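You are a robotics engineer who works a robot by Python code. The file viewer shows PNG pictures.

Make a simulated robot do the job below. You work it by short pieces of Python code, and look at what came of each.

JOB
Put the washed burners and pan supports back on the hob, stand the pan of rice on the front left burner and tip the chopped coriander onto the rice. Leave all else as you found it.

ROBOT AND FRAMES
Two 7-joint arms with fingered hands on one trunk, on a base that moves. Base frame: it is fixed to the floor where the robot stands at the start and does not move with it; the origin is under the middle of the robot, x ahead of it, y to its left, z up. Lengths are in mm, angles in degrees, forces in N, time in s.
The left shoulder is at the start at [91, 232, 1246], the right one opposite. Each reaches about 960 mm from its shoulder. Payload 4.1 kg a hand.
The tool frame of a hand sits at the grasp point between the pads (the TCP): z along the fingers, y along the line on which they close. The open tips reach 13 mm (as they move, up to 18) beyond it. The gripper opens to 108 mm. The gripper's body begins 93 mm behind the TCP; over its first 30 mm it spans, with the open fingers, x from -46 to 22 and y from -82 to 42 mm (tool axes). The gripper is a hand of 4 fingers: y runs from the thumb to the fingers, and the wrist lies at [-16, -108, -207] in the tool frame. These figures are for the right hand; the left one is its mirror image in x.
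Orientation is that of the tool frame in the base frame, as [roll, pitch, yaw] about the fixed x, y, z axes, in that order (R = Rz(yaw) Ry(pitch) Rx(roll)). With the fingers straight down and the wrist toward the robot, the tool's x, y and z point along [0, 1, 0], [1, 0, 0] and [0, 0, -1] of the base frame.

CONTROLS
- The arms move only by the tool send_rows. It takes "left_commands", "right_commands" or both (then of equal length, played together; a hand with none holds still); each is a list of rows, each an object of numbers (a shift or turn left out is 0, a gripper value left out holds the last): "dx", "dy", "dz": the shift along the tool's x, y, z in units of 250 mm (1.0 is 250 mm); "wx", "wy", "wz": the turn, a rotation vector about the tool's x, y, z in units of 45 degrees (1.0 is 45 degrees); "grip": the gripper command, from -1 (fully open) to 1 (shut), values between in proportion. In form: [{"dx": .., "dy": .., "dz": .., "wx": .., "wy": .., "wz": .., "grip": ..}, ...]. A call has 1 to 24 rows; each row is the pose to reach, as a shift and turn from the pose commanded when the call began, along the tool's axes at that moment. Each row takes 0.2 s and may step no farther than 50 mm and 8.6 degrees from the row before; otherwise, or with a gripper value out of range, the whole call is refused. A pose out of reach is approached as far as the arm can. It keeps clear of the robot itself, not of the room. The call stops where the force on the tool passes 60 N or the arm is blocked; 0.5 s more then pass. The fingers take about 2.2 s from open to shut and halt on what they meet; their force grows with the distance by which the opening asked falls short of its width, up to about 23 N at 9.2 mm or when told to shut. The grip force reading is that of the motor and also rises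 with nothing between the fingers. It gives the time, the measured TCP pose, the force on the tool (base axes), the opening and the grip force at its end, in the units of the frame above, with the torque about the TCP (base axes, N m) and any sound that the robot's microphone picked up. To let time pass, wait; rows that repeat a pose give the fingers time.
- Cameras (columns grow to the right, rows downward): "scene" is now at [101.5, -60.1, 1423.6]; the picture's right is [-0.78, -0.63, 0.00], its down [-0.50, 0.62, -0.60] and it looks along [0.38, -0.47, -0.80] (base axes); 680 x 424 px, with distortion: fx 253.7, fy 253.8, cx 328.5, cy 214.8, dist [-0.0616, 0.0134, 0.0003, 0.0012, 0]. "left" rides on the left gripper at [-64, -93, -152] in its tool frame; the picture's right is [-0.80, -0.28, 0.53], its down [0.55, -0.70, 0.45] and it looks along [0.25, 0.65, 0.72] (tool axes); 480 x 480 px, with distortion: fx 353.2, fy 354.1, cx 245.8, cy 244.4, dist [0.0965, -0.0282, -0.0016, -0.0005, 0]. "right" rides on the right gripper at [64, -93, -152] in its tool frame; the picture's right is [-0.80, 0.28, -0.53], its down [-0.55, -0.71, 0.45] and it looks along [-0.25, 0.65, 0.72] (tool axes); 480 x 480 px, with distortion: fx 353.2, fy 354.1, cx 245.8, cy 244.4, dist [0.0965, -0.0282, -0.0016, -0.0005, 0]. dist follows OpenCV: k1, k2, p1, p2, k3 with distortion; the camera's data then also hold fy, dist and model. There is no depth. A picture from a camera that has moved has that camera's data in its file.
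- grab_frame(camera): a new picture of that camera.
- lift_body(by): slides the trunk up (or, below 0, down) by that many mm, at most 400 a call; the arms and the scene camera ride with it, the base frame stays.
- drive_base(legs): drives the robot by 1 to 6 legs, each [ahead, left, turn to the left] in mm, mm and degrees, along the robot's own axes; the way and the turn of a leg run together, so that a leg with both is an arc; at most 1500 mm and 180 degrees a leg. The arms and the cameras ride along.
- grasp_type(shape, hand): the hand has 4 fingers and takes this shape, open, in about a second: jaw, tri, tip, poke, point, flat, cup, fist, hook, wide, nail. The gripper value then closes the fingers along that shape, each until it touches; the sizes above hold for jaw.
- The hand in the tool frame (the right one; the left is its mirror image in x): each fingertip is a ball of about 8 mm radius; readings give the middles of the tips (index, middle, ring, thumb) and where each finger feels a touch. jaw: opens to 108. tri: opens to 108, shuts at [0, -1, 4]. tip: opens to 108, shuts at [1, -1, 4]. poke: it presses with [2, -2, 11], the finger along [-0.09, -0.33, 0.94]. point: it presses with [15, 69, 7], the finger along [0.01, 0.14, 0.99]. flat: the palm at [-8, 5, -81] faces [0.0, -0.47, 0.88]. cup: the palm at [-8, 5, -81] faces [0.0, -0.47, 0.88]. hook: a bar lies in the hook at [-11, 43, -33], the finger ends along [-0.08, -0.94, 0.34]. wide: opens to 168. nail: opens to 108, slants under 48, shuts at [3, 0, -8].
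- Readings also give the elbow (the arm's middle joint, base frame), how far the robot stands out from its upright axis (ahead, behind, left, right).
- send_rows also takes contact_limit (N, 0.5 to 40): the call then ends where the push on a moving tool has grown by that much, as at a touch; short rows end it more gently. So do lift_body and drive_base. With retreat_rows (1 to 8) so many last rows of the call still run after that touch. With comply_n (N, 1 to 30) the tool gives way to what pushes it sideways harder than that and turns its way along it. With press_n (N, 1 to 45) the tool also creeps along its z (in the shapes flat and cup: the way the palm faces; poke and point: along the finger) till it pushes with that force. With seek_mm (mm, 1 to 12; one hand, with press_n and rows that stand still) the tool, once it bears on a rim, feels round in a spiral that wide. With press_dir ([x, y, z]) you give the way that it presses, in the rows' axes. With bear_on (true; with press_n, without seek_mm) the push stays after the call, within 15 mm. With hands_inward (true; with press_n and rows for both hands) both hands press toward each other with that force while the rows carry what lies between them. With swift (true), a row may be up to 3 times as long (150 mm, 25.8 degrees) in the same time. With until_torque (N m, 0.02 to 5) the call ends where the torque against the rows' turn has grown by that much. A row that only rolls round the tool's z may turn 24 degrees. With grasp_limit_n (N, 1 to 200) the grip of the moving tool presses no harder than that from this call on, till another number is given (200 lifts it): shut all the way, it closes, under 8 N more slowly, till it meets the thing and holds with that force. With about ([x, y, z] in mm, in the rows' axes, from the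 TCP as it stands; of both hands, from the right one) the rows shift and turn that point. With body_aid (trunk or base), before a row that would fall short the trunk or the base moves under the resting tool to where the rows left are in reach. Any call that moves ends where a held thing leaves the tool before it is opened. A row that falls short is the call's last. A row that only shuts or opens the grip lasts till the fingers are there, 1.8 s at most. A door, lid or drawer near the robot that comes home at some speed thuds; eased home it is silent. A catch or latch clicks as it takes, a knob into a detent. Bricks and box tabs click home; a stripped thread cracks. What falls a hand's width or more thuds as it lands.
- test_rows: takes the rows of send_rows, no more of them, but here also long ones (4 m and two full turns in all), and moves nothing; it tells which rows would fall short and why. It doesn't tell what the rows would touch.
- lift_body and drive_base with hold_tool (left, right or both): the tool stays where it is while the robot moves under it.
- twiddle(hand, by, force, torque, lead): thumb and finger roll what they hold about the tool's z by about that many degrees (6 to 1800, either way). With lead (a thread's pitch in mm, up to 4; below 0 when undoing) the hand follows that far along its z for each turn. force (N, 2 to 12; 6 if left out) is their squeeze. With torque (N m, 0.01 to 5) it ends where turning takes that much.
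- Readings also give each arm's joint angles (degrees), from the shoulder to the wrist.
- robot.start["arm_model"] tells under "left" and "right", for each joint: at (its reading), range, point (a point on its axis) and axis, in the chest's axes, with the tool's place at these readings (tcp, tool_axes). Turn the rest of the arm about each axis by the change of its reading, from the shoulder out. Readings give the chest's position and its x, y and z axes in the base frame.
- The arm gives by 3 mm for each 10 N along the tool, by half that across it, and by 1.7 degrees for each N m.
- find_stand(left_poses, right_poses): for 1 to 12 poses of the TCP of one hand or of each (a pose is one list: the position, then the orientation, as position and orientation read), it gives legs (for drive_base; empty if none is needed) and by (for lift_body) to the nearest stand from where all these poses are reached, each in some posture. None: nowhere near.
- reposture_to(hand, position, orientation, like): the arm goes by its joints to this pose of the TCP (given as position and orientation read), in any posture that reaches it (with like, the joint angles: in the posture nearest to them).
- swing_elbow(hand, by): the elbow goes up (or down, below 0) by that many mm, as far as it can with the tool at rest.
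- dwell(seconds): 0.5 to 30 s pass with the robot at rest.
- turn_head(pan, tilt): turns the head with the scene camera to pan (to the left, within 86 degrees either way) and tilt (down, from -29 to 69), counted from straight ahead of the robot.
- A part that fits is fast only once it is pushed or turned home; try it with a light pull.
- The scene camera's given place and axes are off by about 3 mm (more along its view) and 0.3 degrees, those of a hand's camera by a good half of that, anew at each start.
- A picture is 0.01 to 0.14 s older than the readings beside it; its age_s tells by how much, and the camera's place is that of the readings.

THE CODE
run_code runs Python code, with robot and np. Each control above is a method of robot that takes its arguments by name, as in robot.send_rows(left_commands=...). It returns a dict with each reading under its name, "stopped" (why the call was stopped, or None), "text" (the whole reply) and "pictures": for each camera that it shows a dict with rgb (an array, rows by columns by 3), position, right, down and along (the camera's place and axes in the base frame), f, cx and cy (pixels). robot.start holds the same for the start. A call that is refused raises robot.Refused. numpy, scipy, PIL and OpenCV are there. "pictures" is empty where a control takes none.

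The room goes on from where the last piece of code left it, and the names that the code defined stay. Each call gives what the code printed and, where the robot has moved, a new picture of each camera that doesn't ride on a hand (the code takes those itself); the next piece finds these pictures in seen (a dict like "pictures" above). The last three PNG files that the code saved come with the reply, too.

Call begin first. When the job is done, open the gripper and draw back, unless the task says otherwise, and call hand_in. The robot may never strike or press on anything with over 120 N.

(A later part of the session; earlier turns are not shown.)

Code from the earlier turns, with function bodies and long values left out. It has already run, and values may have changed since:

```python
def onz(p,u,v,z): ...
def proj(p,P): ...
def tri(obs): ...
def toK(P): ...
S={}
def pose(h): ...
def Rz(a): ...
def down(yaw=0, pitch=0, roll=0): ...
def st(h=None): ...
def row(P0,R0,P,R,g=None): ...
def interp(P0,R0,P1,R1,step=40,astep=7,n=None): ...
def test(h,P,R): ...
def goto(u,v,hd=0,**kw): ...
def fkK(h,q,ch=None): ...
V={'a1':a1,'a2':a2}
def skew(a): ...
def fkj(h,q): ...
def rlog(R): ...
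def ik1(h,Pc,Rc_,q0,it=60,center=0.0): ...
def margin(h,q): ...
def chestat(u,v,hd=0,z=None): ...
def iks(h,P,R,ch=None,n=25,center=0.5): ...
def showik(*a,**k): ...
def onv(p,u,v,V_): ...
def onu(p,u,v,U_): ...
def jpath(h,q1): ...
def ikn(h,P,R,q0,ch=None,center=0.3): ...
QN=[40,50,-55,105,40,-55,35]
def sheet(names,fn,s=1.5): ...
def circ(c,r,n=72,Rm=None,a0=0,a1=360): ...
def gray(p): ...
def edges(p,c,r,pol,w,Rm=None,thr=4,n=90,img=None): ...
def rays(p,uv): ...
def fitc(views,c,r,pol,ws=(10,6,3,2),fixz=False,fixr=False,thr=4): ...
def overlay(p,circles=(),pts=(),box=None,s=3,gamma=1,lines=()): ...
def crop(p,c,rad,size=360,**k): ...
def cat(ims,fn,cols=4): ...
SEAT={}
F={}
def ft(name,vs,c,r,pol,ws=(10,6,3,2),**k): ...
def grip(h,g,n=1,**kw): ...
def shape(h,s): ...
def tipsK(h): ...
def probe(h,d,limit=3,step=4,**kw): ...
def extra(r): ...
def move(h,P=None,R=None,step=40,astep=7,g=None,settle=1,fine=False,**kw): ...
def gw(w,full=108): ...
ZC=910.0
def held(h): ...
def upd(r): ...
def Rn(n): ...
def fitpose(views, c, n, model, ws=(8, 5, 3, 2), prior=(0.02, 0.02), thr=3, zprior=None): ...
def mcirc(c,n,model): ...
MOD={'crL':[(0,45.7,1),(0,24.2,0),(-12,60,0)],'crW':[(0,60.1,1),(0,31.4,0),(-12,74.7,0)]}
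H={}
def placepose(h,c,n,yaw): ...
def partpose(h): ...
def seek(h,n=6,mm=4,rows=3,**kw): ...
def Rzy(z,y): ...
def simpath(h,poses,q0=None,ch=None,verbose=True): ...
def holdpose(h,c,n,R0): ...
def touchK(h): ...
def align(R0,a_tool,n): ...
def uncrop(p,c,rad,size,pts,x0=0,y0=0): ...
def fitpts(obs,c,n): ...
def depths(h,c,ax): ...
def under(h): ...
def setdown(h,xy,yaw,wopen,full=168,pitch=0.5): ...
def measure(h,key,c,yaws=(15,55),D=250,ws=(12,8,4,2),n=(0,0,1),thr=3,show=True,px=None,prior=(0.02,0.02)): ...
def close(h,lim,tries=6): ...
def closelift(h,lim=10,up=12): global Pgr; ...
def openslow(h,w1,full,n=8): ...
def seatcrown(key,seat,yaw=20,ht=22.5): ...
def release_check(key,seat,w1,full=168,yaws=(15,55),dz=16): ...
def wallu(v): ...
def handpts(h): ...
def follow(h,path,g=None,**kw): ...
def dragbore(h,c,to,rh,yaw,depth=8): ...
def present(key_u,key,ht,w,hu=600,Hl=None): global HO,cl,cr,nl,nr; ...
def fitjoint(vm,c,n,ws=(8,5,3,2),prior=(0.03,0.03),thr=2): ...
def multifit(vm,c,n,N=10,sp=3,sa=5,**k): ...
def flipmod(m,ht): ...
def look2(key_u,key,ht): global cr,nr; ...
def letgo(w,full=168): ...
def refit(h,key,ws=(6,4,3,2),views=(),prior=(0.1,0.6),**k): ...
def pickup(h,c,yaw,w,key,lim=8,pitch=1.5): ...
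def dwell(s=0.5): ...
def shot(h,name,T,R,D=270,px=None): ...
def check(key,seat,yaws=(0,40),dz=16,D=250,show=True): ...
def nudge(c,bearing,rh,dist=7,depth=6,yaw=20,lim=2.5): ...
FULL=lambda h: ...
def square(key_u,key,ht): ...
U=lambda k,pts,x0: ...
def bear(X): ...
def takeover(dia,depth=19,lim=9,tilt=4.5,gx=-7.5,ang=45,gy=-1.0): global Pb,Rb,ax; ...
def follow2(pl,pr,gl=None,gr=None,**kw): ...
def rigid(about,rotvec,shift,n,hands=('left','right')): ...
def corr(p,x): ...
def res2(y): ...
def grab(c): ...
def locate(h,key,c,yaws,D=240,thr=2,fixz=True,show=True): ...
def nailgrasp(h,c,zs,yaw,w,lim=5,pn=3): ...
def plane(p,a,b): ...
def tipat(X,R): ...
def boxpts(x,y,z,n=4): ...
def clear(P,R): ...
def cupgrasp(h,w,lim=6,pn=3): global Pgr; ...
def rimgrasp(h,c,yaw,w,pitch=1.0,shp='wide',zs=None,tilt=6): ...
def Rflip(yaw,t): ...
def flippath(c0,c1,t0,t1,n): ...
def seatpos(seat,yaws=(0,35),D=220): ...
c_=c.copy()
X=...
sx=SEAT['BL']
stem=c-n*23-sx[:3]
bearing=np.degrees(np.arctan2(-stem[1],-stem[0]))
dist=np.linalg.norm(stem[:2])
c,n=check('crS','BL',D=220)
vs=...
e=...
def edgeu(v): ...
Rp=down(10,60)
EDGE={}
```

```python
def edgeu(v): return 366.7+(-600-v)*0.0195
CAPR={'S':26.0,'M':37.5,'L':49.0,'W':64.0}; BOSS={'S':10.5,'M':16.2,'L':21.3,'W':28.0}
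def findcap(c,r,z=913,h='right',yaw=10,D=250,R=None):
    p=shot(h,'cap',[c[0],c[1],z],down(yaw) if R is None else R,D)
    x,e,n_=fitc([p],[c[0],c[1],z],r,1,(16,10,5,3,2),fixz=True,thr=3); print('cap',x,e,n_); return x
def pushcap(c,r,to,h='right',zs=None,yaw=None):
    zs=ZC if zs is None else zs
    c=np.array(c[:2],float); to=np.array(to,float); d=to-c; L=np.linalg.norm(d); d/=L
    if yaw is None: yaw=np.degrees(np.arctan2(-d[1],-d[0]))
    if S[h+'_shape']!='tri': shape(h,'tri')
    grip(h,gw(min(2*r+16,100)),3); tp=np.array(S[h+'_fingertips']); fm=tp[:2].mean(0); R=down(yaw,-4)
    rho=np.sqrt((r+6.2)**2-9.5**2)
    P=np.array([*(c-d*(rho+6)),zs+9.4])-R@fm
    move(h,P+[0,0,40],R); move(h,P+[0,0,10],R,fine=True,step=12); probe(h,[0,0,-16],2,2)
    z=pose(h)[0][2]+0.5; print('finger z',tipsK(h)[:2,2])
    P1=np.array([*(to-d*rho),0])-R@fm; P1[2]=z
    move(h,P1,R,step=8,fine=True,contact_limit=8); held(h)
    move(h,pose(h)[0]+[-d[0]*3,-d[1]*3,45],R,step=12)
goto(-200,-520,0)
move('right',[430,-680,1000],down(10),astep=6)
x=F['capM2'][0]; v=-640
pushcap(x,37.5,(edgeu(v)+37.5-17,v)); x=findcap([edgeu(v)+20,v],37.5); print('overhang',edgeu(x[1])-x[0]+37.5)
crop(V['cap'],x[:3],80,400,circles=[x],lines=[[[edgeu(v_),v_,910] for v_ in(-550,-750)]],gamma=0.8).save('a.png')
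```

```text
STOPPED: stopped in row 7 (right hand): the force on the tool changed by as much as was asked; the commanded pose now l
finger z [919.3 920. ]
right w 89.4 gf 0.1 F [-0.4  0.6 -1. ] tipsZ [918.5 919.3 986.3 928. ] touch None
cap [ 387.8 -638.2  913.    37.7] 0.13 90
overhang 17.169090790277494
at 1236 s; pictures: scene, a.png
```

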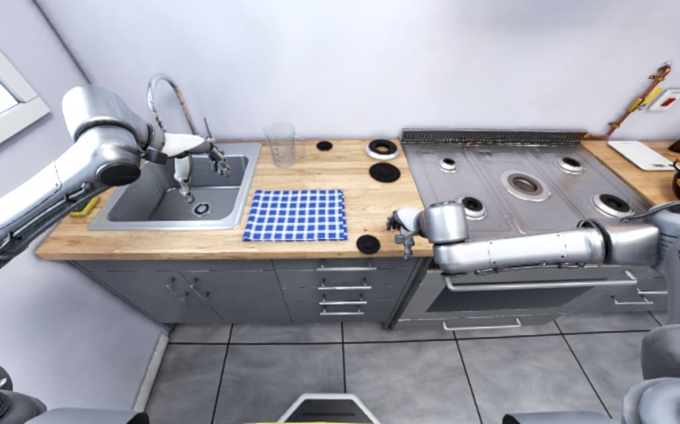

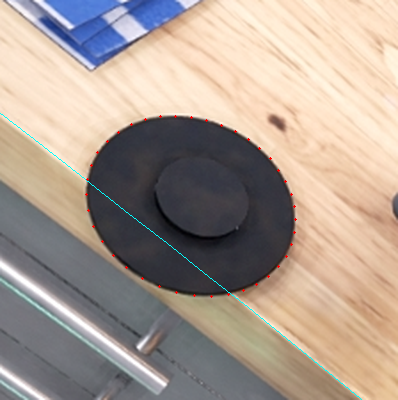

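```python
def edgepinch(x,r,gap=11.5,yaw=1,h='right',shp='tri'):
    if S[h+'_shape']!=shp: shape(h,shp)
    R=down(yaw,90); ue=edgeu(x[1])
    grip(h,gw(30),2); tp=np.array(S[h+'_fingertips'])
    P=np.array([ue-gap-3,x[1]-0.02*(x[0]-ue),913.0])
    move(h,[P[0]-35,P[1],985],down(yaw,45),astep=6); move(h,P+[-45,0,0],R,astep=6,step=20); st(h)
    r_=move(h,P,R,step=6,contact_limit=2.5,fine=True); dwell(); d=P-pose(h)[0]
    if np.linalg.norm(d)>0.8 and not r_['stopped']: move(h,P+d*0.0,R,settle=2)
    print('tips rel',tipsK(h)-[ue,x[1],910]); held(h); return r_
pushcap(x,37.5,(edgeu(x[1])+37.5-24,x[1])); x=findcap([edgeu(x[1])+13.5,x[1]],37.5); print('overhang',edgeu(x[1])-x[0]+37.5)
r=edgepinch(x,37.5)
cat([overlay(grab('right'),s=1,circles=[x]),crop(grab('scene'),x[:3],110,480,circles=[x])],'a.png')
```

```text
STOPPED: stopped in row 8 (right hand): the force on the tool changed by as much as was asked; the commanded pose now l
finger z [918.4 918.5]
right w 89.4 gf 0.2 F [-0.2 -0.7  1.4] tipsZ [918.7 917.8 986.5 928. ] touch [None, [-13.1, 52.8, 12.3], None, None]
cap [ 381.4 -637.3  913.    37.5] 0.13 90
overhang 23.572918604161657
right P [ 306.3 -636.2  914.7] z [1.0, 0.02, 0.0] y [-0.0, 0.0, 1.0] F [ 0.4  0.3 -0.8] w 30.5 gf 0.1 q [23, 28, -87, 67, -97, -102, 139] elb [28, -895, 1028]
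tips rel [[-11.1   9.5  24.7]
 [-10.6  -8.6  25.7]
 [-74.1 -27.7  -4.6]
 [-12.4  -1.3 -20.9]]
right w 30.5 gf 0.1 F [ 0.1 -0.  -0.7] tipsZ [934.7 935.7 905.4 889.1] touch None
at 1258 s; pictures: scene, a.png
```

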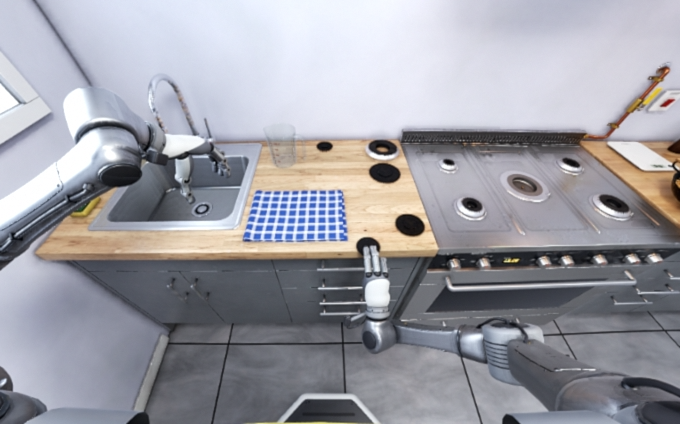

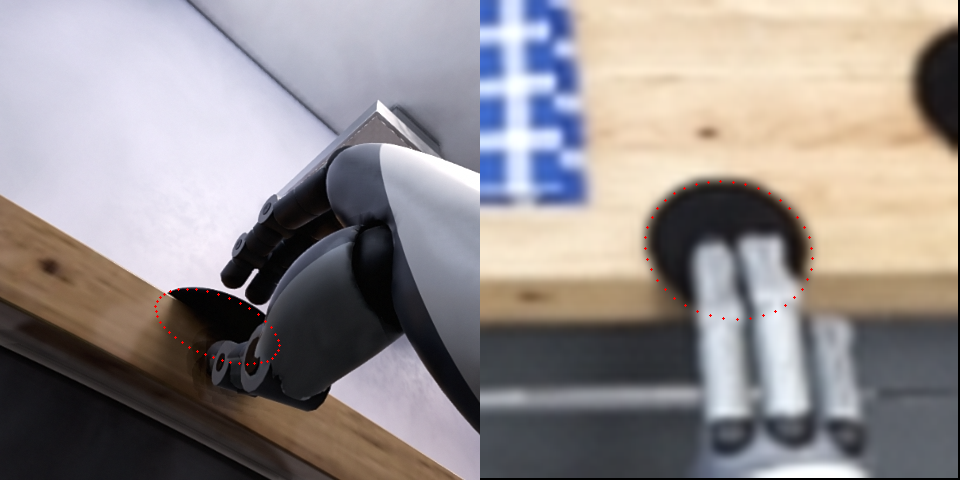

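```python
close('right',14); held('right'); print(np.array(S['right_fingertips'])); Pgr=pose('right')
move('right',Pgr[0]+[1,0,6],step=3)
for i in range(3): dwell(2); print(toK(S['right_mean force']),toK(S['right_wrist_torque'])*100,S['right_grip_width'],S['right_grip_force'],S['right_touch'])
cat([overlay(grab('right'),s=1,box=(100,190,340,430)).resize((480,480)),crop(grab('scene'),x[:3],110,480,circles=[x+[0,0,6,0]])],'a.png')
```

```text
right w 0.0 gf 13.8 F [ 0.6 -1.4  1.7] tipsZ [920.4 921.1 905.9 904.1] touch [[10.1, 1.6, 5.6], [-6.6, 3.2, 7.8], None, [1.8, -2.4, 3.4]]
[[ 10.    7.3   5.2]
 [ -8.5   7.9   3.8]
 [-26.6  -6.9 -62.1]
 [  0.2  -9.    3.3]]
[-2.3  0.1 -1.6] [-1.5  4.8 -2. ] 0.0 14.3 [[8.5, 1.9, 4.4], [-8.0, 2.9, 5.9], None, [0.2, -4.8, 4.8]]
[-2.4 -0.1 -1.3] [-3.4  2.3  1. ] 0.0 13.7 [[9.1, 1.9, 4.5], [-8.5, 0.7, 5.8], None, [0.9, -5.8, 4.8]]
[-2.1 -0.2 -0.6] [-0.7 -1.9  2. ] 0.0 14.4 [[9.4, 1.5, 4.1], [-9.4, 0.7, 5.5], None, [1.3, -4.8, 4.2]]
at 1267 s; pictures: scene, a.png
```

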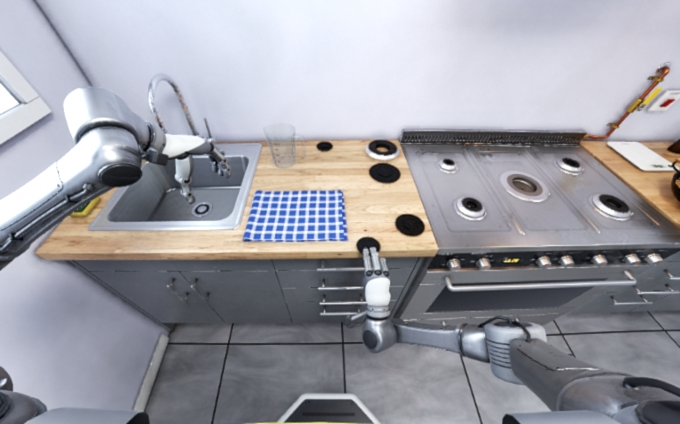

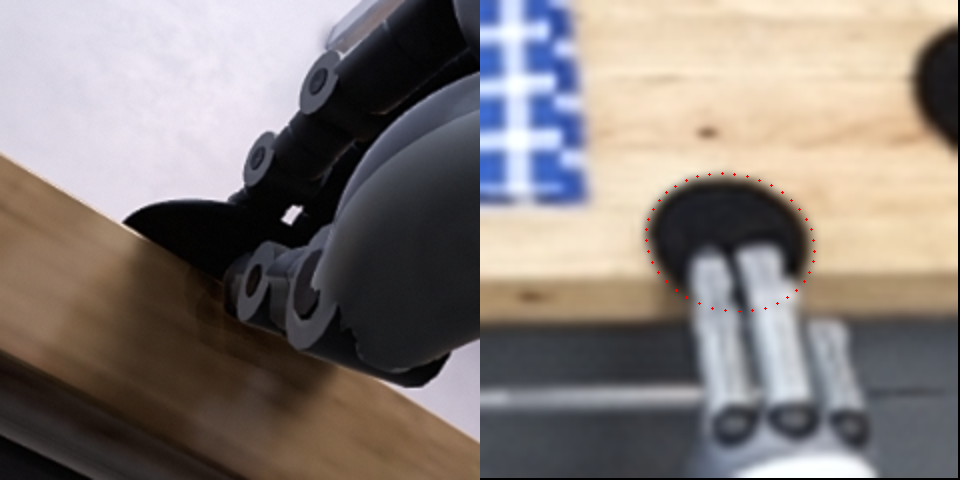

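```python
def chain(h,wps,step=30,astep=7):
    P0,R0=pose(h); path=[]
    for P,R in wps:
        P=np.array(P,float); path+=interp(P0,R0,P,R,step,astep); P0,R0=P,R
    return path
def testpath(h,path):
    P0,R0=pose(h); k=int(np.ceil(len(path)/24)); sub=path[k-1::k]
    if sub[-1] is not path[-1]: sub=sub[:23]+[path[-1]]
    t=robot.test_rows(**{h+'_commands':[row(P0,R0,*p) for p in sub]})['text']; ok=t.startswith('every')
    if not ok: print(t[:330])
    return ok
def caplift(x,r):
    P,R=pose('right'); ct=Pgr[1].T@(np.array([x[0],x[1],912.])-Pgr[0]); H['right']=(ct,np.array([0,-1.,0])); print('cap centre in tool',ct)
    zc=ZC+22+(ct[2])*0.77+r
    path=chain('right',[(P+[-2,0,22],down(1,86)),([400,P[1],zc-15],down(3,55)),([490,-700,zc],down(5,40))],20,6)
    if not testpath('right',path): return False
    r_=follow('right',path+[path[-1]]); held('right')
    if r_['stopped']: return False
    path=chain('right',[([500,-705,zc],down(5,40)@Rz(-90)),([510,-710,zc],down(5,45)@Rz(-179.5))],20,8)
    if not testpath('right',path): return False
    r_=follow('right',path+[path[-1]]); held('right'); st('right'); return not r_['stopped']
ok=caplift(x,37.5)
dwell(); V['g']=grab('right'); c,n=partpose('right'); print(c,n)
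cat([overlay(V['g'],s=1,circles=[(*c,37.5,Rn(n))],gamma=0.7),crop(grab('scene'),c,110,480,circles=[(*c,37.5,Rn(n))])],'a.png')
```

```text
cap centre in tool [-0.6 -1.3 28.4]
right w 0.0 gf 14.3 F [ 0.6 -0.2 -0.9] tipsZ [ 992.3  992.7 1043.1  983. ] touch [[9.1, 0.1, 3.7], [-8.2, 0.5, 3.8], None, [0.8, -3.9, 3.1]]
right w 0.0 gf 14.6 F [ 0.7 -0.7 -0.8] tipsZ [ 983.1  984.4 1045.   995.4] touch [[9.7, 2.1, 4.0], [-9.3, 2.4, 5.8], None, [1.4, -4.4, 4.4]]
right P [ 509.3 -710.7  991. ] z [0.7, 0.06, -0.71] y [-0.71, -0.05, -0.71] F [ 0.7 -0.7 -0.8] w 0.0 gf 14.6 q [74, 48, -85, 76, -95, 65, 40] elb [227, -936, 1328]
[ 530.2 -708.2  971.6] [0.7 0.1 0.7]
at 1277 s; pictures: scene, a.png
```

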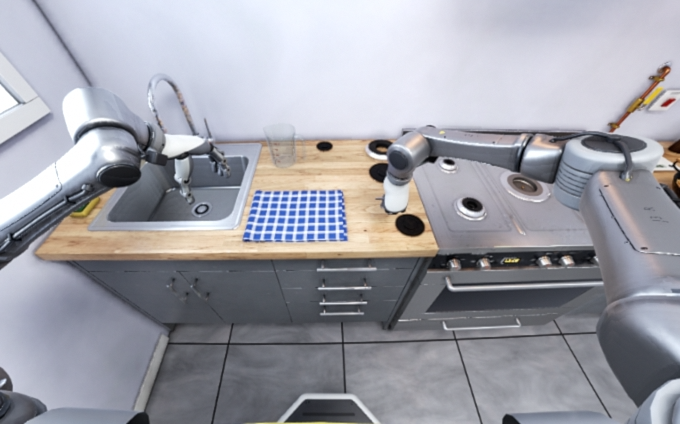

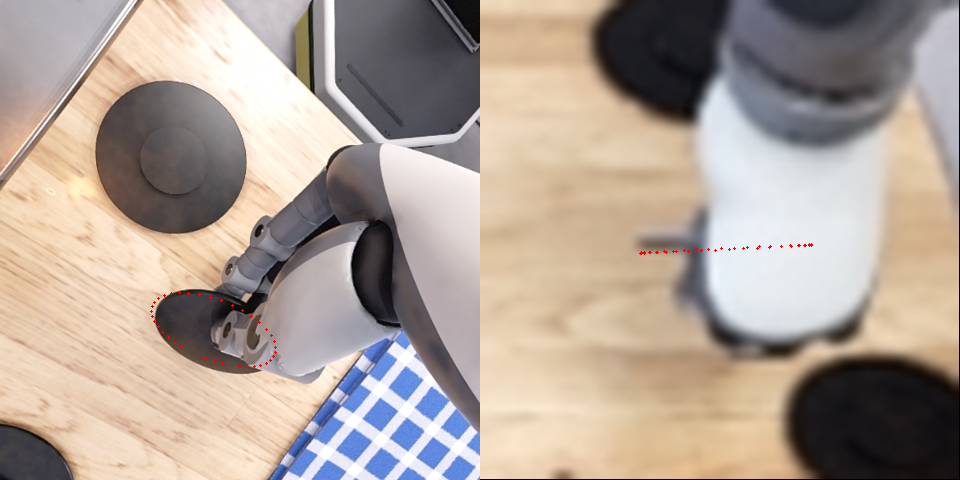

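```python
def Rsup(yaw,e): return down(yaw,90-e)@Rz(180)
def capfit(r,ws=(6,4,2)):
    V['g']=grab('right'); c,n=partpose('right'); c,n=fitpose([V['g']],c,n,[(0,r,1)],ws=ws,prior=(0.15,0.25),zprior=1.0,thr=3)
    P,R=pose('right'); H['right']=(R.T@(c-P),R.T@n); print('   in tool',H['right'][0],np.round(H['right'][1],2).tolist()); return c,n
capfit(37.5)
def capabove(ct,r,rtop,yaw,e,dz):
    # pose with the cap's underside on the far edge of the crown top (plus dz)
    R=Rsup(yaw,e); d=Rz(yaw)@[1.,0,0]; n=R@H['right'][1]; t=d-n*(d@n); t/=np.linalg.norm(t)
    cc=ct+d*(rtop+1.0)+[0,0,dz]-t*rtop+n*2.0
    return cc-R@H['right'][0],R
ctFL=np.array([557.2,-1029.2,918.3])
P,R=capabove(ctFL,37.5,34,10,26,30); print(P,test('right',P,R)[:200])
move('right',[520,-800,1000],Rsup(8,35)); goto(-150,-750,0); 
path=chain('right',[(P+[0,0,15],R),(P,R)],30,6); print(testpath('right',path))
follow('right',path+[path[-1]]*2); dwell(); st('right'); c,n=capfit(37.5)
cat([overlay(V['g'],s=1.2,circles=[(*c,37.5,Rn(n)),(*ctFL,34),(*(ctFL-[0,0,12.3]),48.5)],gamma=0.7)],'a.png')
```

```text
fit [ 529.3 -706.2  973.4] n [0.612, 0.015, 0.79] med 0.16 in 66 / 67
   in tool [-2.7 -2.  26.6] [0.03, -0.99, -0.13]
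[  536.6 -1035.9   970.9] every row is in reach
right fingertips at the last pose, as now bent (base frame): [[862.0, -799.0, 963.0], [852.0, -783.0, 964.0], [789.0, -799.0, 1006.0], [863.0, -790.0, 979.0]]
True
right P [  537.3 -1035.7   971.2] z [0.88, 0.16, -0.44] y [-0.44, -0.07, -0.9] F [-0.4 -0.7 -1. ] w 0.0 gf 13.7 q [65, 63, -85, 92, -117, 45, 46] elb [206, -1264, 1324]
   fit [  560.2 -1027.7   961.8] n [0.361, 0.07, 0.93] med 0.26 in 65 / 67
   in tool [-3.8 -2.1 25.6] [-0.01, -1.0, -0.08]
at 1283 s; pictures: scene, a.png
```

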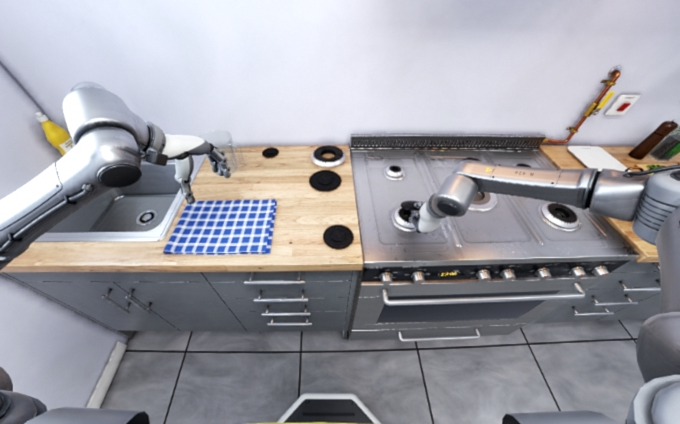

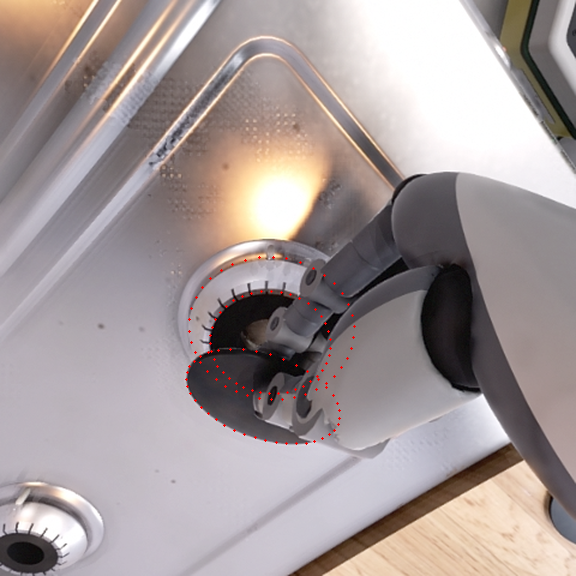

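```python
def laycap(ct,r,rtop,yaw,e=26):
    P,R=capabove(ct,r,rtop,yaw,e,5); move('right',P,R,step=8,fine=True)
    probe('right',[0,0,-24],3,2); held('right'); print('balls above top',tipsK('right')[:2,2]-ct[2])
    P,R=pose('right'); d=Rz(yaw)@[1.,0,0]; ims=[overlay(grab('right'),s=1,gamma=0.7)]
    up=-R[:,1]
    P0,R0=pose('right'); rows=[row(P0,R0,P+up*k*0.9,R,gw(2+2*k)) for k in range(1,7)]
    r_=upd(robot.send_rows(right_commands=rows+rows[-1:])); extra(r_); held('right'); print('balls above top',tipsK('right')[:2,2]-ct[2])
    P=pose('right')[0]; P[2]-=max(0,tipsK('right')[:2,2].min()-ct[2]-9.5)
    follow('right',[(P-d*s+[0,0,-max(0,s-10)*0.2],R) for s in np.arange(3,40,3.)],contact_limit=5); held('right')
    ims.append(overlay(grab('right'),s=1,gamma=0.7)); cat(ims,'b.png')
    move('right',pose('right')[0]-d*10+[0,0,70],step=15)
def unroll(P,yaw=10):
    P0,R0=pose('right'); path=chain('right',[(P0*0.5+np.array(P)*0.5,down(yaw,40)@Rz(-95)),(P,down(yaw,15))],30,8)
    if testpath('right',path): follow('right',path+[path[-1]])
    st('right')
laycap(ctFL,37.5,34,10)
unroll([520,-1080,1040])
```

```text
STOPPED: stopped in row 4 (right hand): the force on the tool changed by as much as was asked; the commanded pose now l
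right w 0.0 gf 14.1 F [-0.4 -0.3 -0.5] tipsZ [936.3 935.6 978.9 950.6] touch [[8.8, 1.5, 3.9], [-6.7, 2.0, 7.7], None, [1.1, -4.2, 4.1]]
balls above top [18.  17.3]
right w 14.9 gf 0.1 F [-0.2 -0.8  6. ] tipsZ [935.9 935.9 984.9 963. ] touch [None, [-8.6, 36.9, -0.4], None, None]
balls above top [17.6 17.6]
   STOPPED: stopped in row 2 (right hand): the force on the tool changed by as much as was asked; the commanded pose now l
right w 14.2 gf 0.1 F [-3.4 -0.4  8.4] tipsZ [933.8 933.6 983.  960.9] touch [None, [-7.9, 34.4, 1.3], None, None]
right P [  518.6 -1078.5  1040.3] z [0.26, 0.05, -0.97] y [0.95, 0.17, 0.26] F [-0.5 -0.2 -0.3] w 14.9 gf 0.1 q [81, 76, -120, 108, -11, -28, 122] elb [160, -1304, 1416]
at 1297 s; pictures: scene, b.png
```

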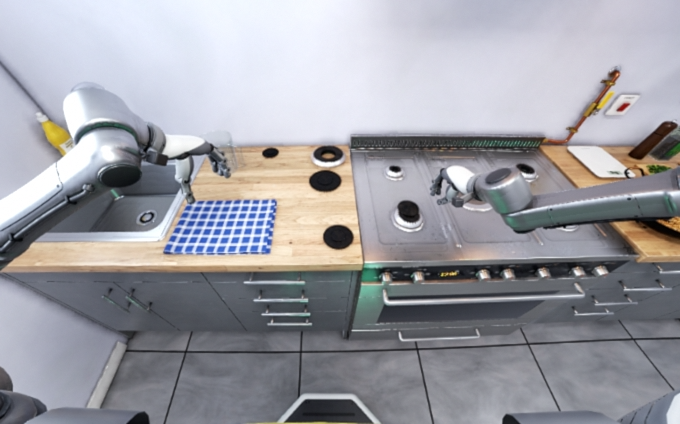

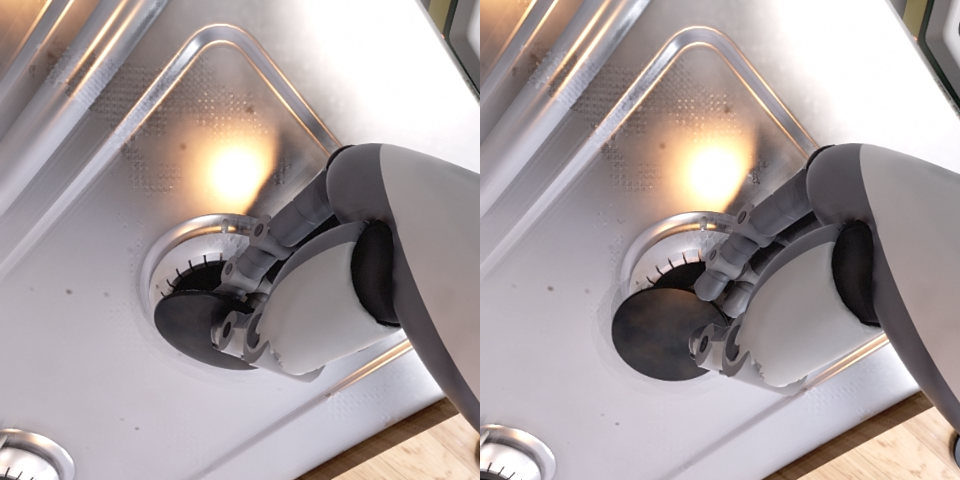

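```python
goto(-60,-800,0); shape('right','tri'); grip('right',gw(100),2)
def capcheck(ct,r,yaws=(0,50),D=230,guess=None,show=True):
    T=ct+[0,0,3]; vs=[shot('right','t%d'%i,T,down(y),D) for i,y in enumerate(yaws)]
    c,n=multifit([(v,[(0,r,1)]) for v in vs],T if guess is None else guess,[0,0,1],N=10,sp=5 if guess is None else 2,sa=3,ws=(16,10,5,3,2),thr=5,prior=(0.01,0.01))
    print('offset',c-ct,'tilt',np.degrees(np.arccos(n[2])).round(1),'bearing',np.degrees(np.arctan2(n[1],n[0])).round())
    if show: cat([crop(v,ct,r*1.7+15,360,circles=[(*c,r,Rn(n))],gamma=0.7) for v in vs],'a.png')
    return c,n
c,n=capcheck(ctFL,37.6,guess=ctFL+[14,0,7])
```

```text
mfit [  585.9 -1029.9   920.1] [-0.02, -0.011, 1.0] 141 163
   mfit [  585.9 -1029.9   920.1] [-0.02, -0.011, 1.0] 140 163
offset [28.7 -0.7  1.8] tilt 1.3 bearing -151.0
at 1306 s; pictures: scene, a.png
```

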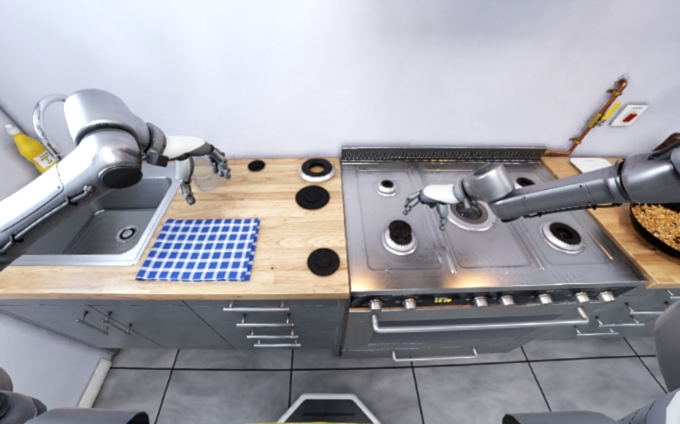

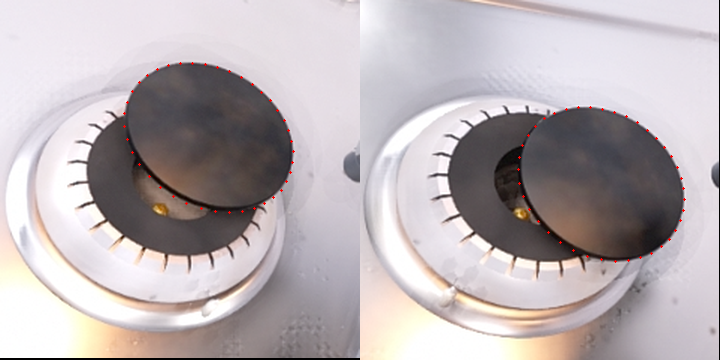

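```python
def centrecap(ct,c,r,over=1.5,lim=3,h='right'):
    c=np.array(c[:2]); d=ct[:2]-c; L=np.linalg.norm(d); d/=L; b=np.degrees(np.arctan2(-d[1],-d[0])); print('push from bearing',round(b),'by',round(L,1))
    if S[h+'_shape']!='tri': shape(h,'tri')
    grip(h,-1,2); tp=np.array(S[h+'_fingertips']); fm=tp[:2].mean(0)
    if -45<=b<=110: R=down(b,-12); ref=fm; rho=np.sqrt((r+7.5)**2-9.5**2)
    else: R=down((b+360)%360-180,12); ref=tp[3]; rho=r+7.5
    P=np.array([*(c-d*(rho+7)),ct[2]+5.0])-R@ref
    move(h,P+[0,0,35],R); r_=move(h,P,R,step=8,fine=True,contact_limit=2.5)
    if not r_['stopped']:
        P1=np.array([*(ct[:2]+d*over-d*rho),ct[2]+5.0])-R@ref
        move(h,P1,R,step=2.5,contact_limit=lim,settle=2); held(h); print('short by',(P1-pose(h)[0])[:2]@d)
    move(h,pose(h)[0]+[-d[0]*4,-d[1]*4,0],R,settle=0); move(h,pose(h)[0]+[0,0,45],R,step=12)
c2=onz(V['t0'],*proj(V['t0'],c)[0],924)*0.5+onz(V['t1'],*proj(V['t1'],c)[0],924)*0.5; print(c2)
centrecap(ctFL,c2,37.5)
c,n=capcheck(ctFL,37.6)
```

```text
[  583.4 -1030.9   924. ]
push from bearing -4 by 26.2
right w 105.8 gf 0.0 F [ 1.   0.5 -0.1] tipsZ [ 925.9  924.9 1002.9  952.3] touch [None, [-6.7, 56.3, 6.9], None, None]
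short by -0.2823185124364116
   mfit [  559.  -1028.3   919. ] [-0.013, -0.005, 1.0] 142 178
   mfit [  559.  -1028.3   919. ] [-0.014, -0.006, 1.0] 142 178
offset [1.8 0.9 0.7] tilt 0.8 bearing -158.0
at 1322 s; pictures: scene, a.png
```

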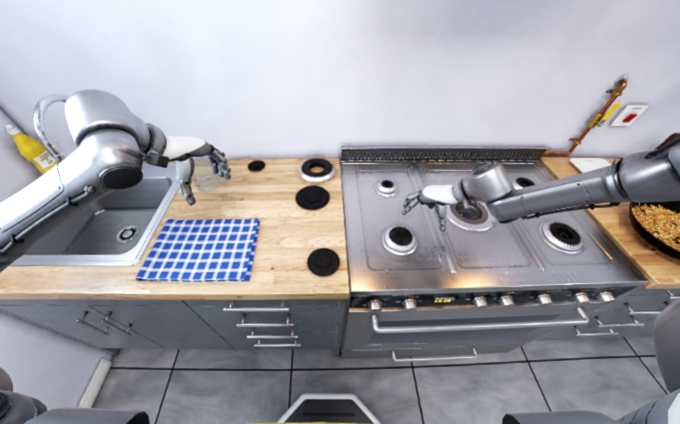

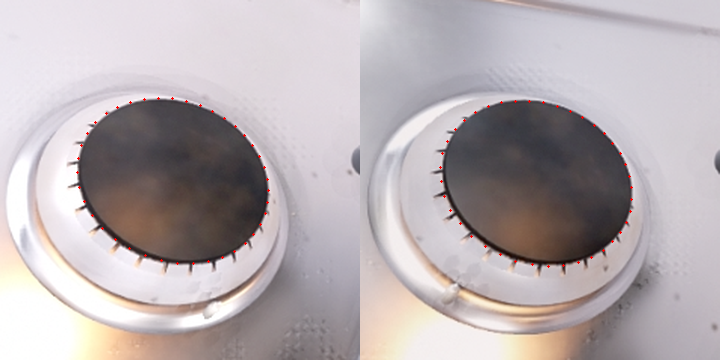

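```python
def edgecap(x,r,over,v=None):
    v=x[1] if v is None else v
    pushcap(x,r,(edgeu(v)+r-over+7,v)); x=findcap([edgeu(v)+r-over+7,v],r); print('overhang',edgeu(x[1])-x[0]+r)
    if abs(edgeu(x[1])-x[0]+r-over)>1.5:
        pushcap(x,r,(edgeu(x[1])+r-over,x[1])); x=findcap([edgeu(x[1])+r-over,x[1]],r); print('overhang',edgeu(x[1])-x[0]+r)
    return x
def pinchtest(x,lim):
    global Pgr
    close('right',lim); held('right'); Pgr=pose('right')
    r_=move('right',Pgr[0]+[-1,0,6],step=3)
    for i in range(2): dwell(1.5); print(toK(S['right_mean force']),S['right_grip_width'],S['right_grip_force'],S['right_touch'])
    cat([overlay(grab('right'),s=1,box=(100,190,340,430)).resize((400,400)),crop(grab('scene'),x[:3],110,400,circles=[x+[0,0,6,0]])],'a.png')
    t=S['right_touch']; return not r_['stopped'] and t is not None and t[0] is not None and t[3] is not None
move('right',[500,-900,1010],down(10)); goto(-200,-650,0)
x=findcap(F['capL'][0],49)
x=edgecap(x,49,30,v=-770)
r=edgepinch(x,49,gap=12.5)
if not r['stopped']: ok=pinchtest(x,20)
```

```text
cap [ 468.  -785.7  913.    49.2] 0.13 90
   STOPPED: stopped in row 7 (right hand): the force on the tool changed by as much as was asked; the commanded pose now l
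finger z [918.3 918.8]
right w 97.9 gf 0.2 F [ 1.3 -0.6  4.7] tipsZ [919.8 920.3 986.8 929.7] touch [[8.8, 54.9, 8.5], [-8.2, 53.6, 8.7], None, None]
cap [ 400.2 -768.7  913.    49.2] 0.15 90
overhang 18.76555576559423
   STOPPED: stopped in row 7 (right hand): the force on the tool changed by as much as was asked; the commanded pose now l
finger z [919.1 919.7]
right w 99.0 gf 0.1 F [ 1.3 -0.3  0.7] tipsZ [919.4 919.3 986.2 929.7] touch [[8.1, 53.1, 8.7], [-8.7, 52.7, 9.1], None, None]
cap [ 393.  -768.7  913.    49.1] 0.12 90
overhang 26.008949348435294
right P [ 309.7 -769.5  911.3] z [1.0, 0.02, 0.0] y [-0.0, 0.01, 1.0] F [0.6 0.7 0.6] w 31.4 gf 0.0 q [27, 26, -94, 63, -90, -107, 141] elb [46, -1014, 1045]
tips rel [[-11.3   7.8  24.1]
 [-11.5  -9.5  24.3]
 [-74.6 -29.2  -6.8]
 [-12.1  -1.9 -21.7]]
right w 31.4 gf 0.1 F [0.9 0.1 0.4] tipsZ [934.1 934.3 903.2 888.3] touch None
right w 2.7 gf 19.8 F [ 0.   0.6 -0.3] tipsZ [919.6 919.3 904.3 903.6] touch [[10.1, 3.2, 4.1], [-8.1, 3.3, 3.2], None, [0.2, -3.6, 2.5]]
[-0.   0.1 -1.1] 1.4 19.8 [[11.2, 2.0, 4.6], [-7.9, 3.1, 3.3], None, [1.5, -3.3, 3.4]]
[-0.2 -0.  -1.7] 1.6 20.0 [[11.5, 1.8, 3.6], [-10.0, 3.3, 3.9], None, [1.1, -3.5, 2.9]]
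at 1367 s; pictures: scene, a.png
```

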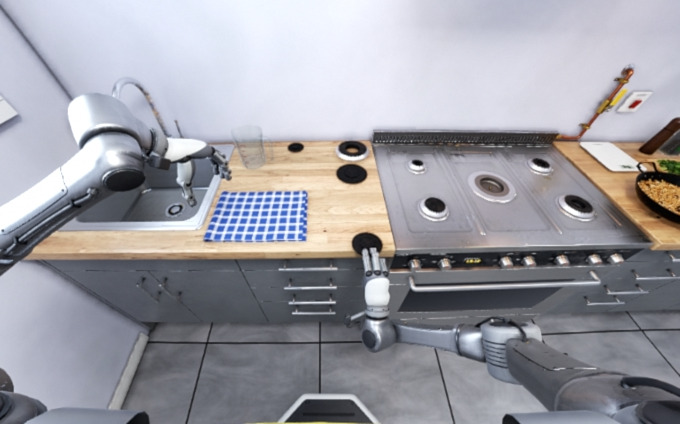

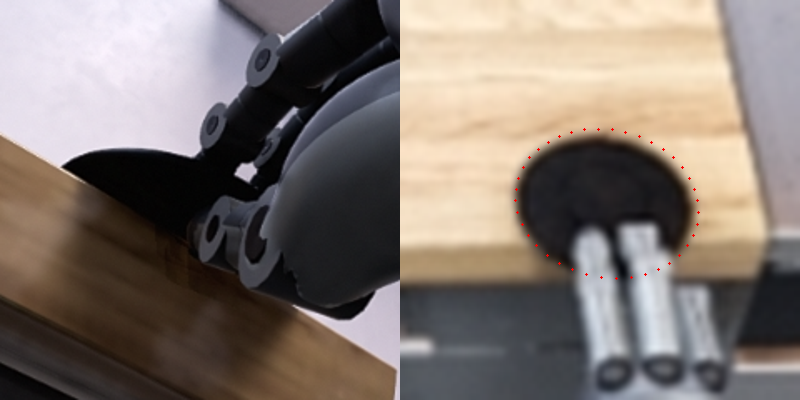

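```python
def capabove(ct,r,rtop,yaw,e,dz,back=None):
    back=0.33*r if back is None else back
    R=Rsup(yaw,e); d=Rz(yaw)@[1.,0,0]; n=R@H['right'][1]; t=d-n*(d@n); t/=np.linalg.norm(t)
    cc=ct+d*(r-back)+[0,0,dz]-t*r+n*2.0
    return cc-R@H['right'][0],R
ok=caplift(x,49)
if ok:
    dwell(); capfit(49)
    ctFR=np.array([568.8,-1584.0,918.5])
    move('right',[540,-900,1010],Rsup(8,35)); held('right')
    goto(-150,-1330,0); held('right')
    P,R=capabove(ctFR,49,45.7,10,28,28)
    path=chain('right',[(P+[0,0,15],R),(P,R)],30,6)
    if testpath('right',path):
        follow('right',path+[path[-1]]*2); dwell(); st('right'); c,n=capfit(49)
        overlay(V['g'],s=1.2,circles=[(*c,49,Rn(n)),(*ctFR,45.7),(*(ctFR-[0,0,12.3]),60)],gamma=0.7).save('a.png')
```

```text
cap centre in tool [ 0.6  0.7 38.3]
right w 1.3 gf 19.9 F [-0.9 -1.  -2.8] tipsZ [1012.4 1012.5 1061.8 1003.3] touch [[10.8, 2.7, 3.0], [-9.9, 3.6, 3.3], None, [1.3, -2.8, 3.9]]
right w 1.4 gf 20.2 F [ 0.5  0.2 -2.4] tipsZ [1004.5 1004.  1065.7 1015.7] touch [[10.5, 2.0, 4.4], [-10.1, 2.1, 3.1], None, [2.3, -4.1, 3.0]]
right P [ 510.2 -709.1 1011.3] z [0.7, 0.06, -0.71] y [-0.71, -0.05, -0.7] F [ 0.5  0.2 -2.4] w 1.4 gf 20.2 q [101, 26, -129, 69, -56, 42, 41] elb [265, -900, 1444]
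   fit [ 532.7 -707.2  987.3] n [0.712, 0.096, 0.695] med 0.23 in 63 / 67
   in tool [ 0.3  0.5 32.8] [-0.04, -1.0, 0.02]
right w 2.1 gf 19.0 F [-0.6 -0.2 -2. ] tipsZ [1002.5 1001.9 1054.8 1015.1] touch [[10.1, 1.7, 3.3], [-9.2, 1.9, 2.7], None, [0.9, -4.3, 1.2]]
right w 2.1 gf 20.3 F [ 0.5  0.  -2.5] tipsZ [1002.8 1002.2 1054.9 1015.4] touch [[9.4, 1.7, 4.3], [-8.5, 1.7, 4.2], None, [1.0, -3.5, 1.8]]
right P [  532.7 -1588.8   986.5] z [0.87, 0.15, -0.47] y [-0.46, -0.08, -0.88] F [ 0.   0.4 -1.9] w 2.1 gf 19.7 q [91, 54, -122, 93, -110, 29, 65] elb [271, -1769, 1435]
   fit [  558.2 -1585.5   972.3] n [0.494, 0.146, 0.857] med 0.23 in 58 / 60
   in tool [ 1.2  0.5 29.3] [-0.05, -1.0, 0.05]
at 1386 s; pictures: scene, a.png
```

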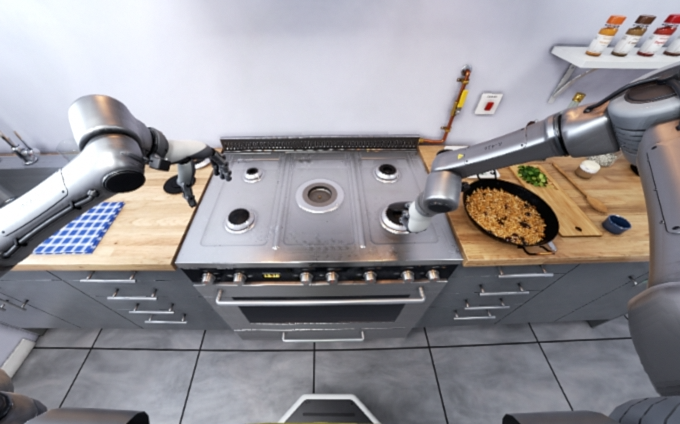

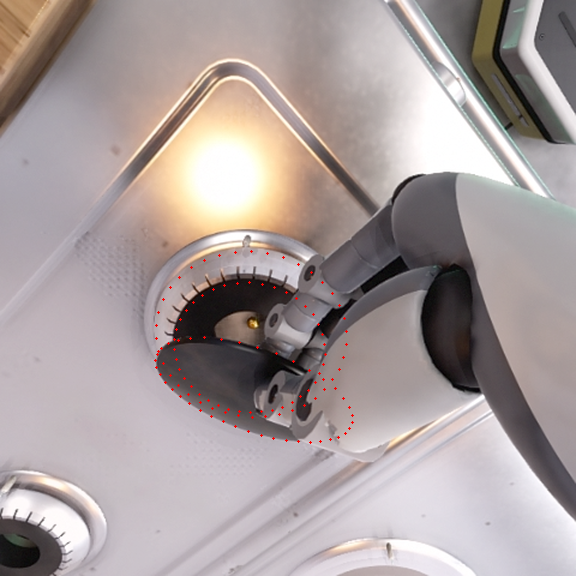

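```python
def laycap(ct,r,rtop,yaw,e=28,back=None):
    P,R=capabove(ct,r,rtop,yaw,e,6,back); move('right',P,R,step=8,fine=True)
    probe('right',[0,0,-42],4.5,2.5); held('right'); print('balls above top',tipsK('right')[:2,2]-ct[2])
    P,R=pose('right'); d=Rz(yaw)@[1.,0,0]; ims=[overlay(grab('right'),s=0.9,gamma=0.7)]
    up=-R[:,1]
    rows=[row(P,R,P+up*(k*1.1+0.8),R,gw(2+2*k)) for k in range(1,6)]
    r_=upd(robot.send_rows(right_commands=rows+rows[-1:])); extra(r_); held('right'); print('balls above top',tipsK('right')[:2,2]-ct[2])
    P=pose('right')[0]
    follow('right',[(P-d*s+[0,0,0.5],R) for s in np.arange(3,36,3.)],contact_limit=6); held('right')
    ims.append(overlay(grab('right'),s=0.9,gamma=0.7)); cat(ims,'b.png')
    move('right',pose('right')[0]-d*10+[0,0,70],step=15)
H['right']=(np.array([0.8,0.5,36]),np.array([0,-1.,0]))
laycap(ctFR,49,45.7,10)
unroll([520,-1630,1040]); goto(-60,-1370,0); grip('right',gw(100),2)
c,n=capcheck(ctFR,49.1)
```

```text
STOPPED: stopped in row 14 (right hand): the force on the tool changed by as much as was asked; the commanded pose now 
right w 2.0 gf 19.7 F [-0.3 -0.4  0.1] tipsZ [930.8 929.5 976.8 944.7] touch [[10.1, 2.6, 1.9], [-7.4, 4.9, 3.1], None, [0.7, -3.7, 4.3]]
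balls above top [12.3 11. ]
right w 16.1 gf 0.0 F [-1.   0.1 -0.5] tipsZ [929.8 929.7 982.  954.1] touch [[10.2, 6.9, 1.8], [-8.3, 14.5, 3.7], None, None]
balls above top [11.3 11.2]
right w 13.1 gf 0.1 F [ 0.4 -0.5  0.2] tipsZ [930.6 930.  978.5 955.4] touch None
right P [  520.1 -1631.3  1040.2] z [0.26, 0.04, -0.97] y [0.95, 0.17, 0.26] F [ 0.4 -0.8 -0.2] w 13.7 gf 0.1 q [54, 73, -84, 113, 8, -40, 90] elb [138, -1903, 1326]
   mfit [  561.5 -1584.3   923.9] [0.001, 0.003, 1.0] 102 143
   mfit [  561.5 -1584.2   923.8] [0.0, 0.002, 1.0] 102 144
offset [-7.3 -0.3  5.4] tilt 0.2 bearing 76.0
at 1411 s; pictures: scene, b.png, a.png
```

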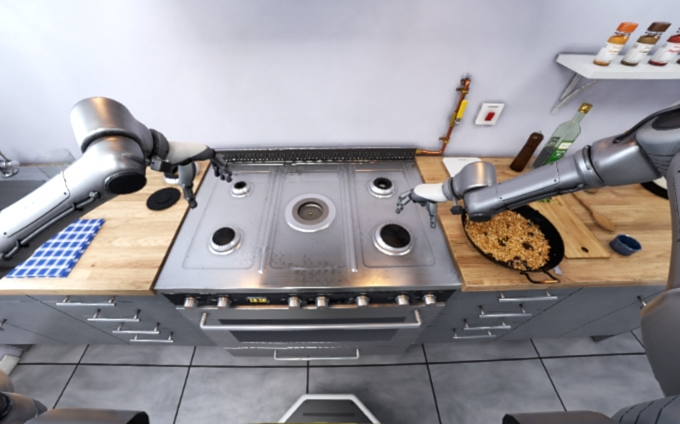

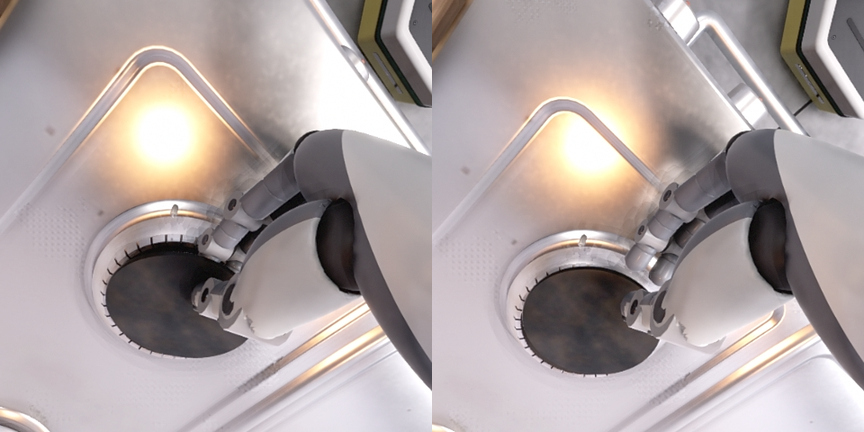

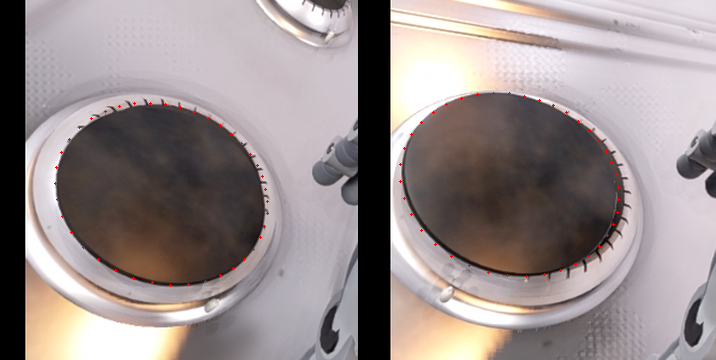

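```python
centrecap(ctFR,c,49,over=1.5,lim=3.5)
c,n=capcheck(ctFR,49.1)
def feel(xy,z0=930,yaw=10):
    h='right'
    if S[h+'_shape']!='poke': shape(h,'poke'); dwell(1)
    R=down(yaw,17); tp=np.array(S[h+'_fingertips'])[0]
    move(h,np.array([xy[0],xy[1],z0+35])-R@tp,R); move(h,np.array([xy[0],xy[1],z0+10])-R@tp,R,step=10)
    probe(h,[0,0,-26],1.5,1.5)
    upd(robot.send_rows(right_commands=[dict(dx=0)]*6,press_n=2,press_dir=(R.T@[0,0,-1.]).tolist()))
    z=np.mean([tipsK(h)[0][2]]); z2=(pose(h)[0]+pose(h)[1]@tp)[2]; move(h,pose(h)[0]+[0,0,35],step=12); return round(z,1),round(z2,1)
print('cap FR',feel(ctFR),'crown BR ring',feel([818.5-26,-1579]),'cap FR',feel(ctFR+[10,0,0]))
```

```text
push from bearing -178 by 7.3
right w 103.9 gf 0.1 F [-0.2 -0.5 -0.2] tipsZ [945.5 946.7 994.4 923.9] touch [None, None, None, [-7.4, -53.5, 2.7]]
short by -1.0685609433029062
   mfit [  572.1 -1583.8   918.5] [-0.006, -0.01, 1.0] 156 177
   mfit [  572.1 -1583.8   918.5] [-0.006, -0.01, 1.0] 155 177
offset [3.3 0.2 0. ] tilt 0.7 bearing -121.0
   STOPPED: stopped in row 9 (right hand): the force on the tool changed by as much as was asked; the commanded pose now l
   STOPPED: stopped in row 13 (right hand): the force on the tool changed by as much as was asked; the commanded pose now 
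   STOPPED: stopped in row 10 (right hand): the force on the tool changed by as much as was asked; the commanded pose now 
cap FR (np.float64(928.7), np.float64(929.3)) crown BR ring (np.float64(922.4), np.float64(923.1)) cap FR (np.float64(929.4), np.float64(929.7))
at 1454 s; pictures: scene, a.png
```

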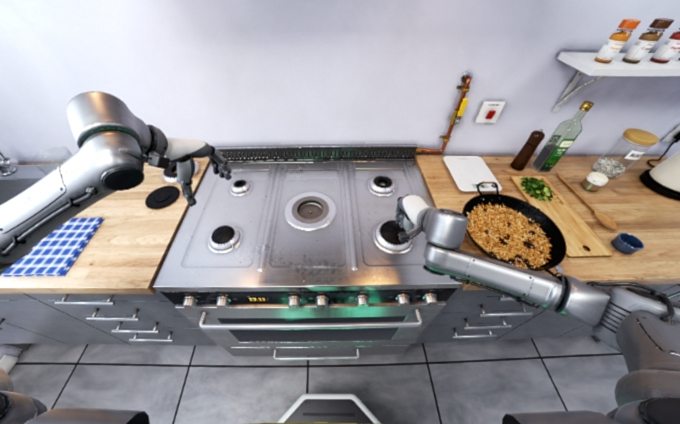

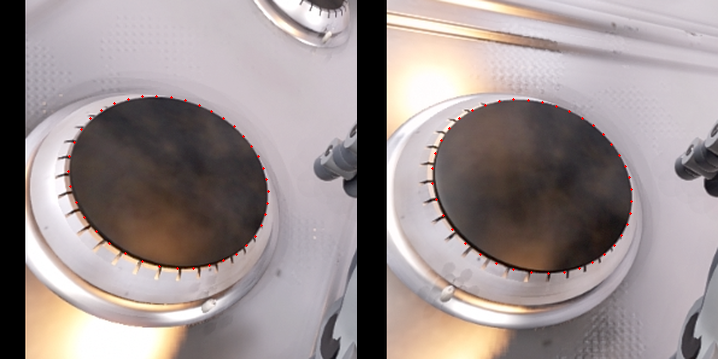

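```python
move('right',[560,-1600,1040],down(15)); shape('right','tri'); goto(-60,-620,0)
x=findcap([738.5,-740.6],64,D=280)
def pushcap(c,r,to,h='right',zs=None,yaw=None,dz=0.5,lim=8):
    zs=ZC if zs is None else zs
    c=np.array(c[:2],float); to=np.array(to,float); d=to-c; L=np.linalg.norm(d); d/=L
    if yaw is None: yaw=np.degrees(np.arctan2(-d[1],-d[0]))
    if S[h+'_shape']!='tri': shape(h,'tri')
    grip(h,gw(min(2*r+16,100)),3); tp=np.array(S[h+'_fingertips']); fm=tp[:2].mean(0); R=down(yaw,-4 if r<45 else -6)
    rho=np.sqrt((r+6.2)**2-9.5**2)
    P=np.array([*(c-d*(rho+6)),zs+9.4])-R@fm
    move(h,P+[0,0,40],R); move(h,P+[0,0,10],R,fine=True,step=12); probe(h,[0,0,-16],2,2)
    z=pose(h)[0][2]+dz; print('finger z',tipsK(h)[:2,2])
    P1=np.array([*(to-d*rho),0])-R@fm; P1[2]=z
    move(h,P1,R,step=8,fine=True,contact_limit=lim); held(h)
    move(h,pose(h)[0]+[-d[0]*3,-d[1]*3,45],R,step=12)
pushcap(x,28,(560,-745),zs=915,dz=0,lim=14)
x=findcap([562,-745],64,D=280); xW=x
crop(V['cap'],x[:3],100,360,circles=[x],gamma=0.8).save('a.png')
```

```text
cap [ 739.9 -740.   913.    64. ] 0.13 90
   STOPPED: stopped in row 8 (right hand): the force on the tool changed by as much as was asked; the commanded pose now l
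finger z [924.2 924.4]
right w 69.8 gf 0.1 F [0.9 1.5 4.2] tipsZ [925.1 924.7 993.7 934. ] touch [[11.3, 44.0, 11.9], None, None, None]
cap [ 568.6 -734.2  913.    64. ] 0.08 90
at 1482 s; pictures: scene, a.png
```

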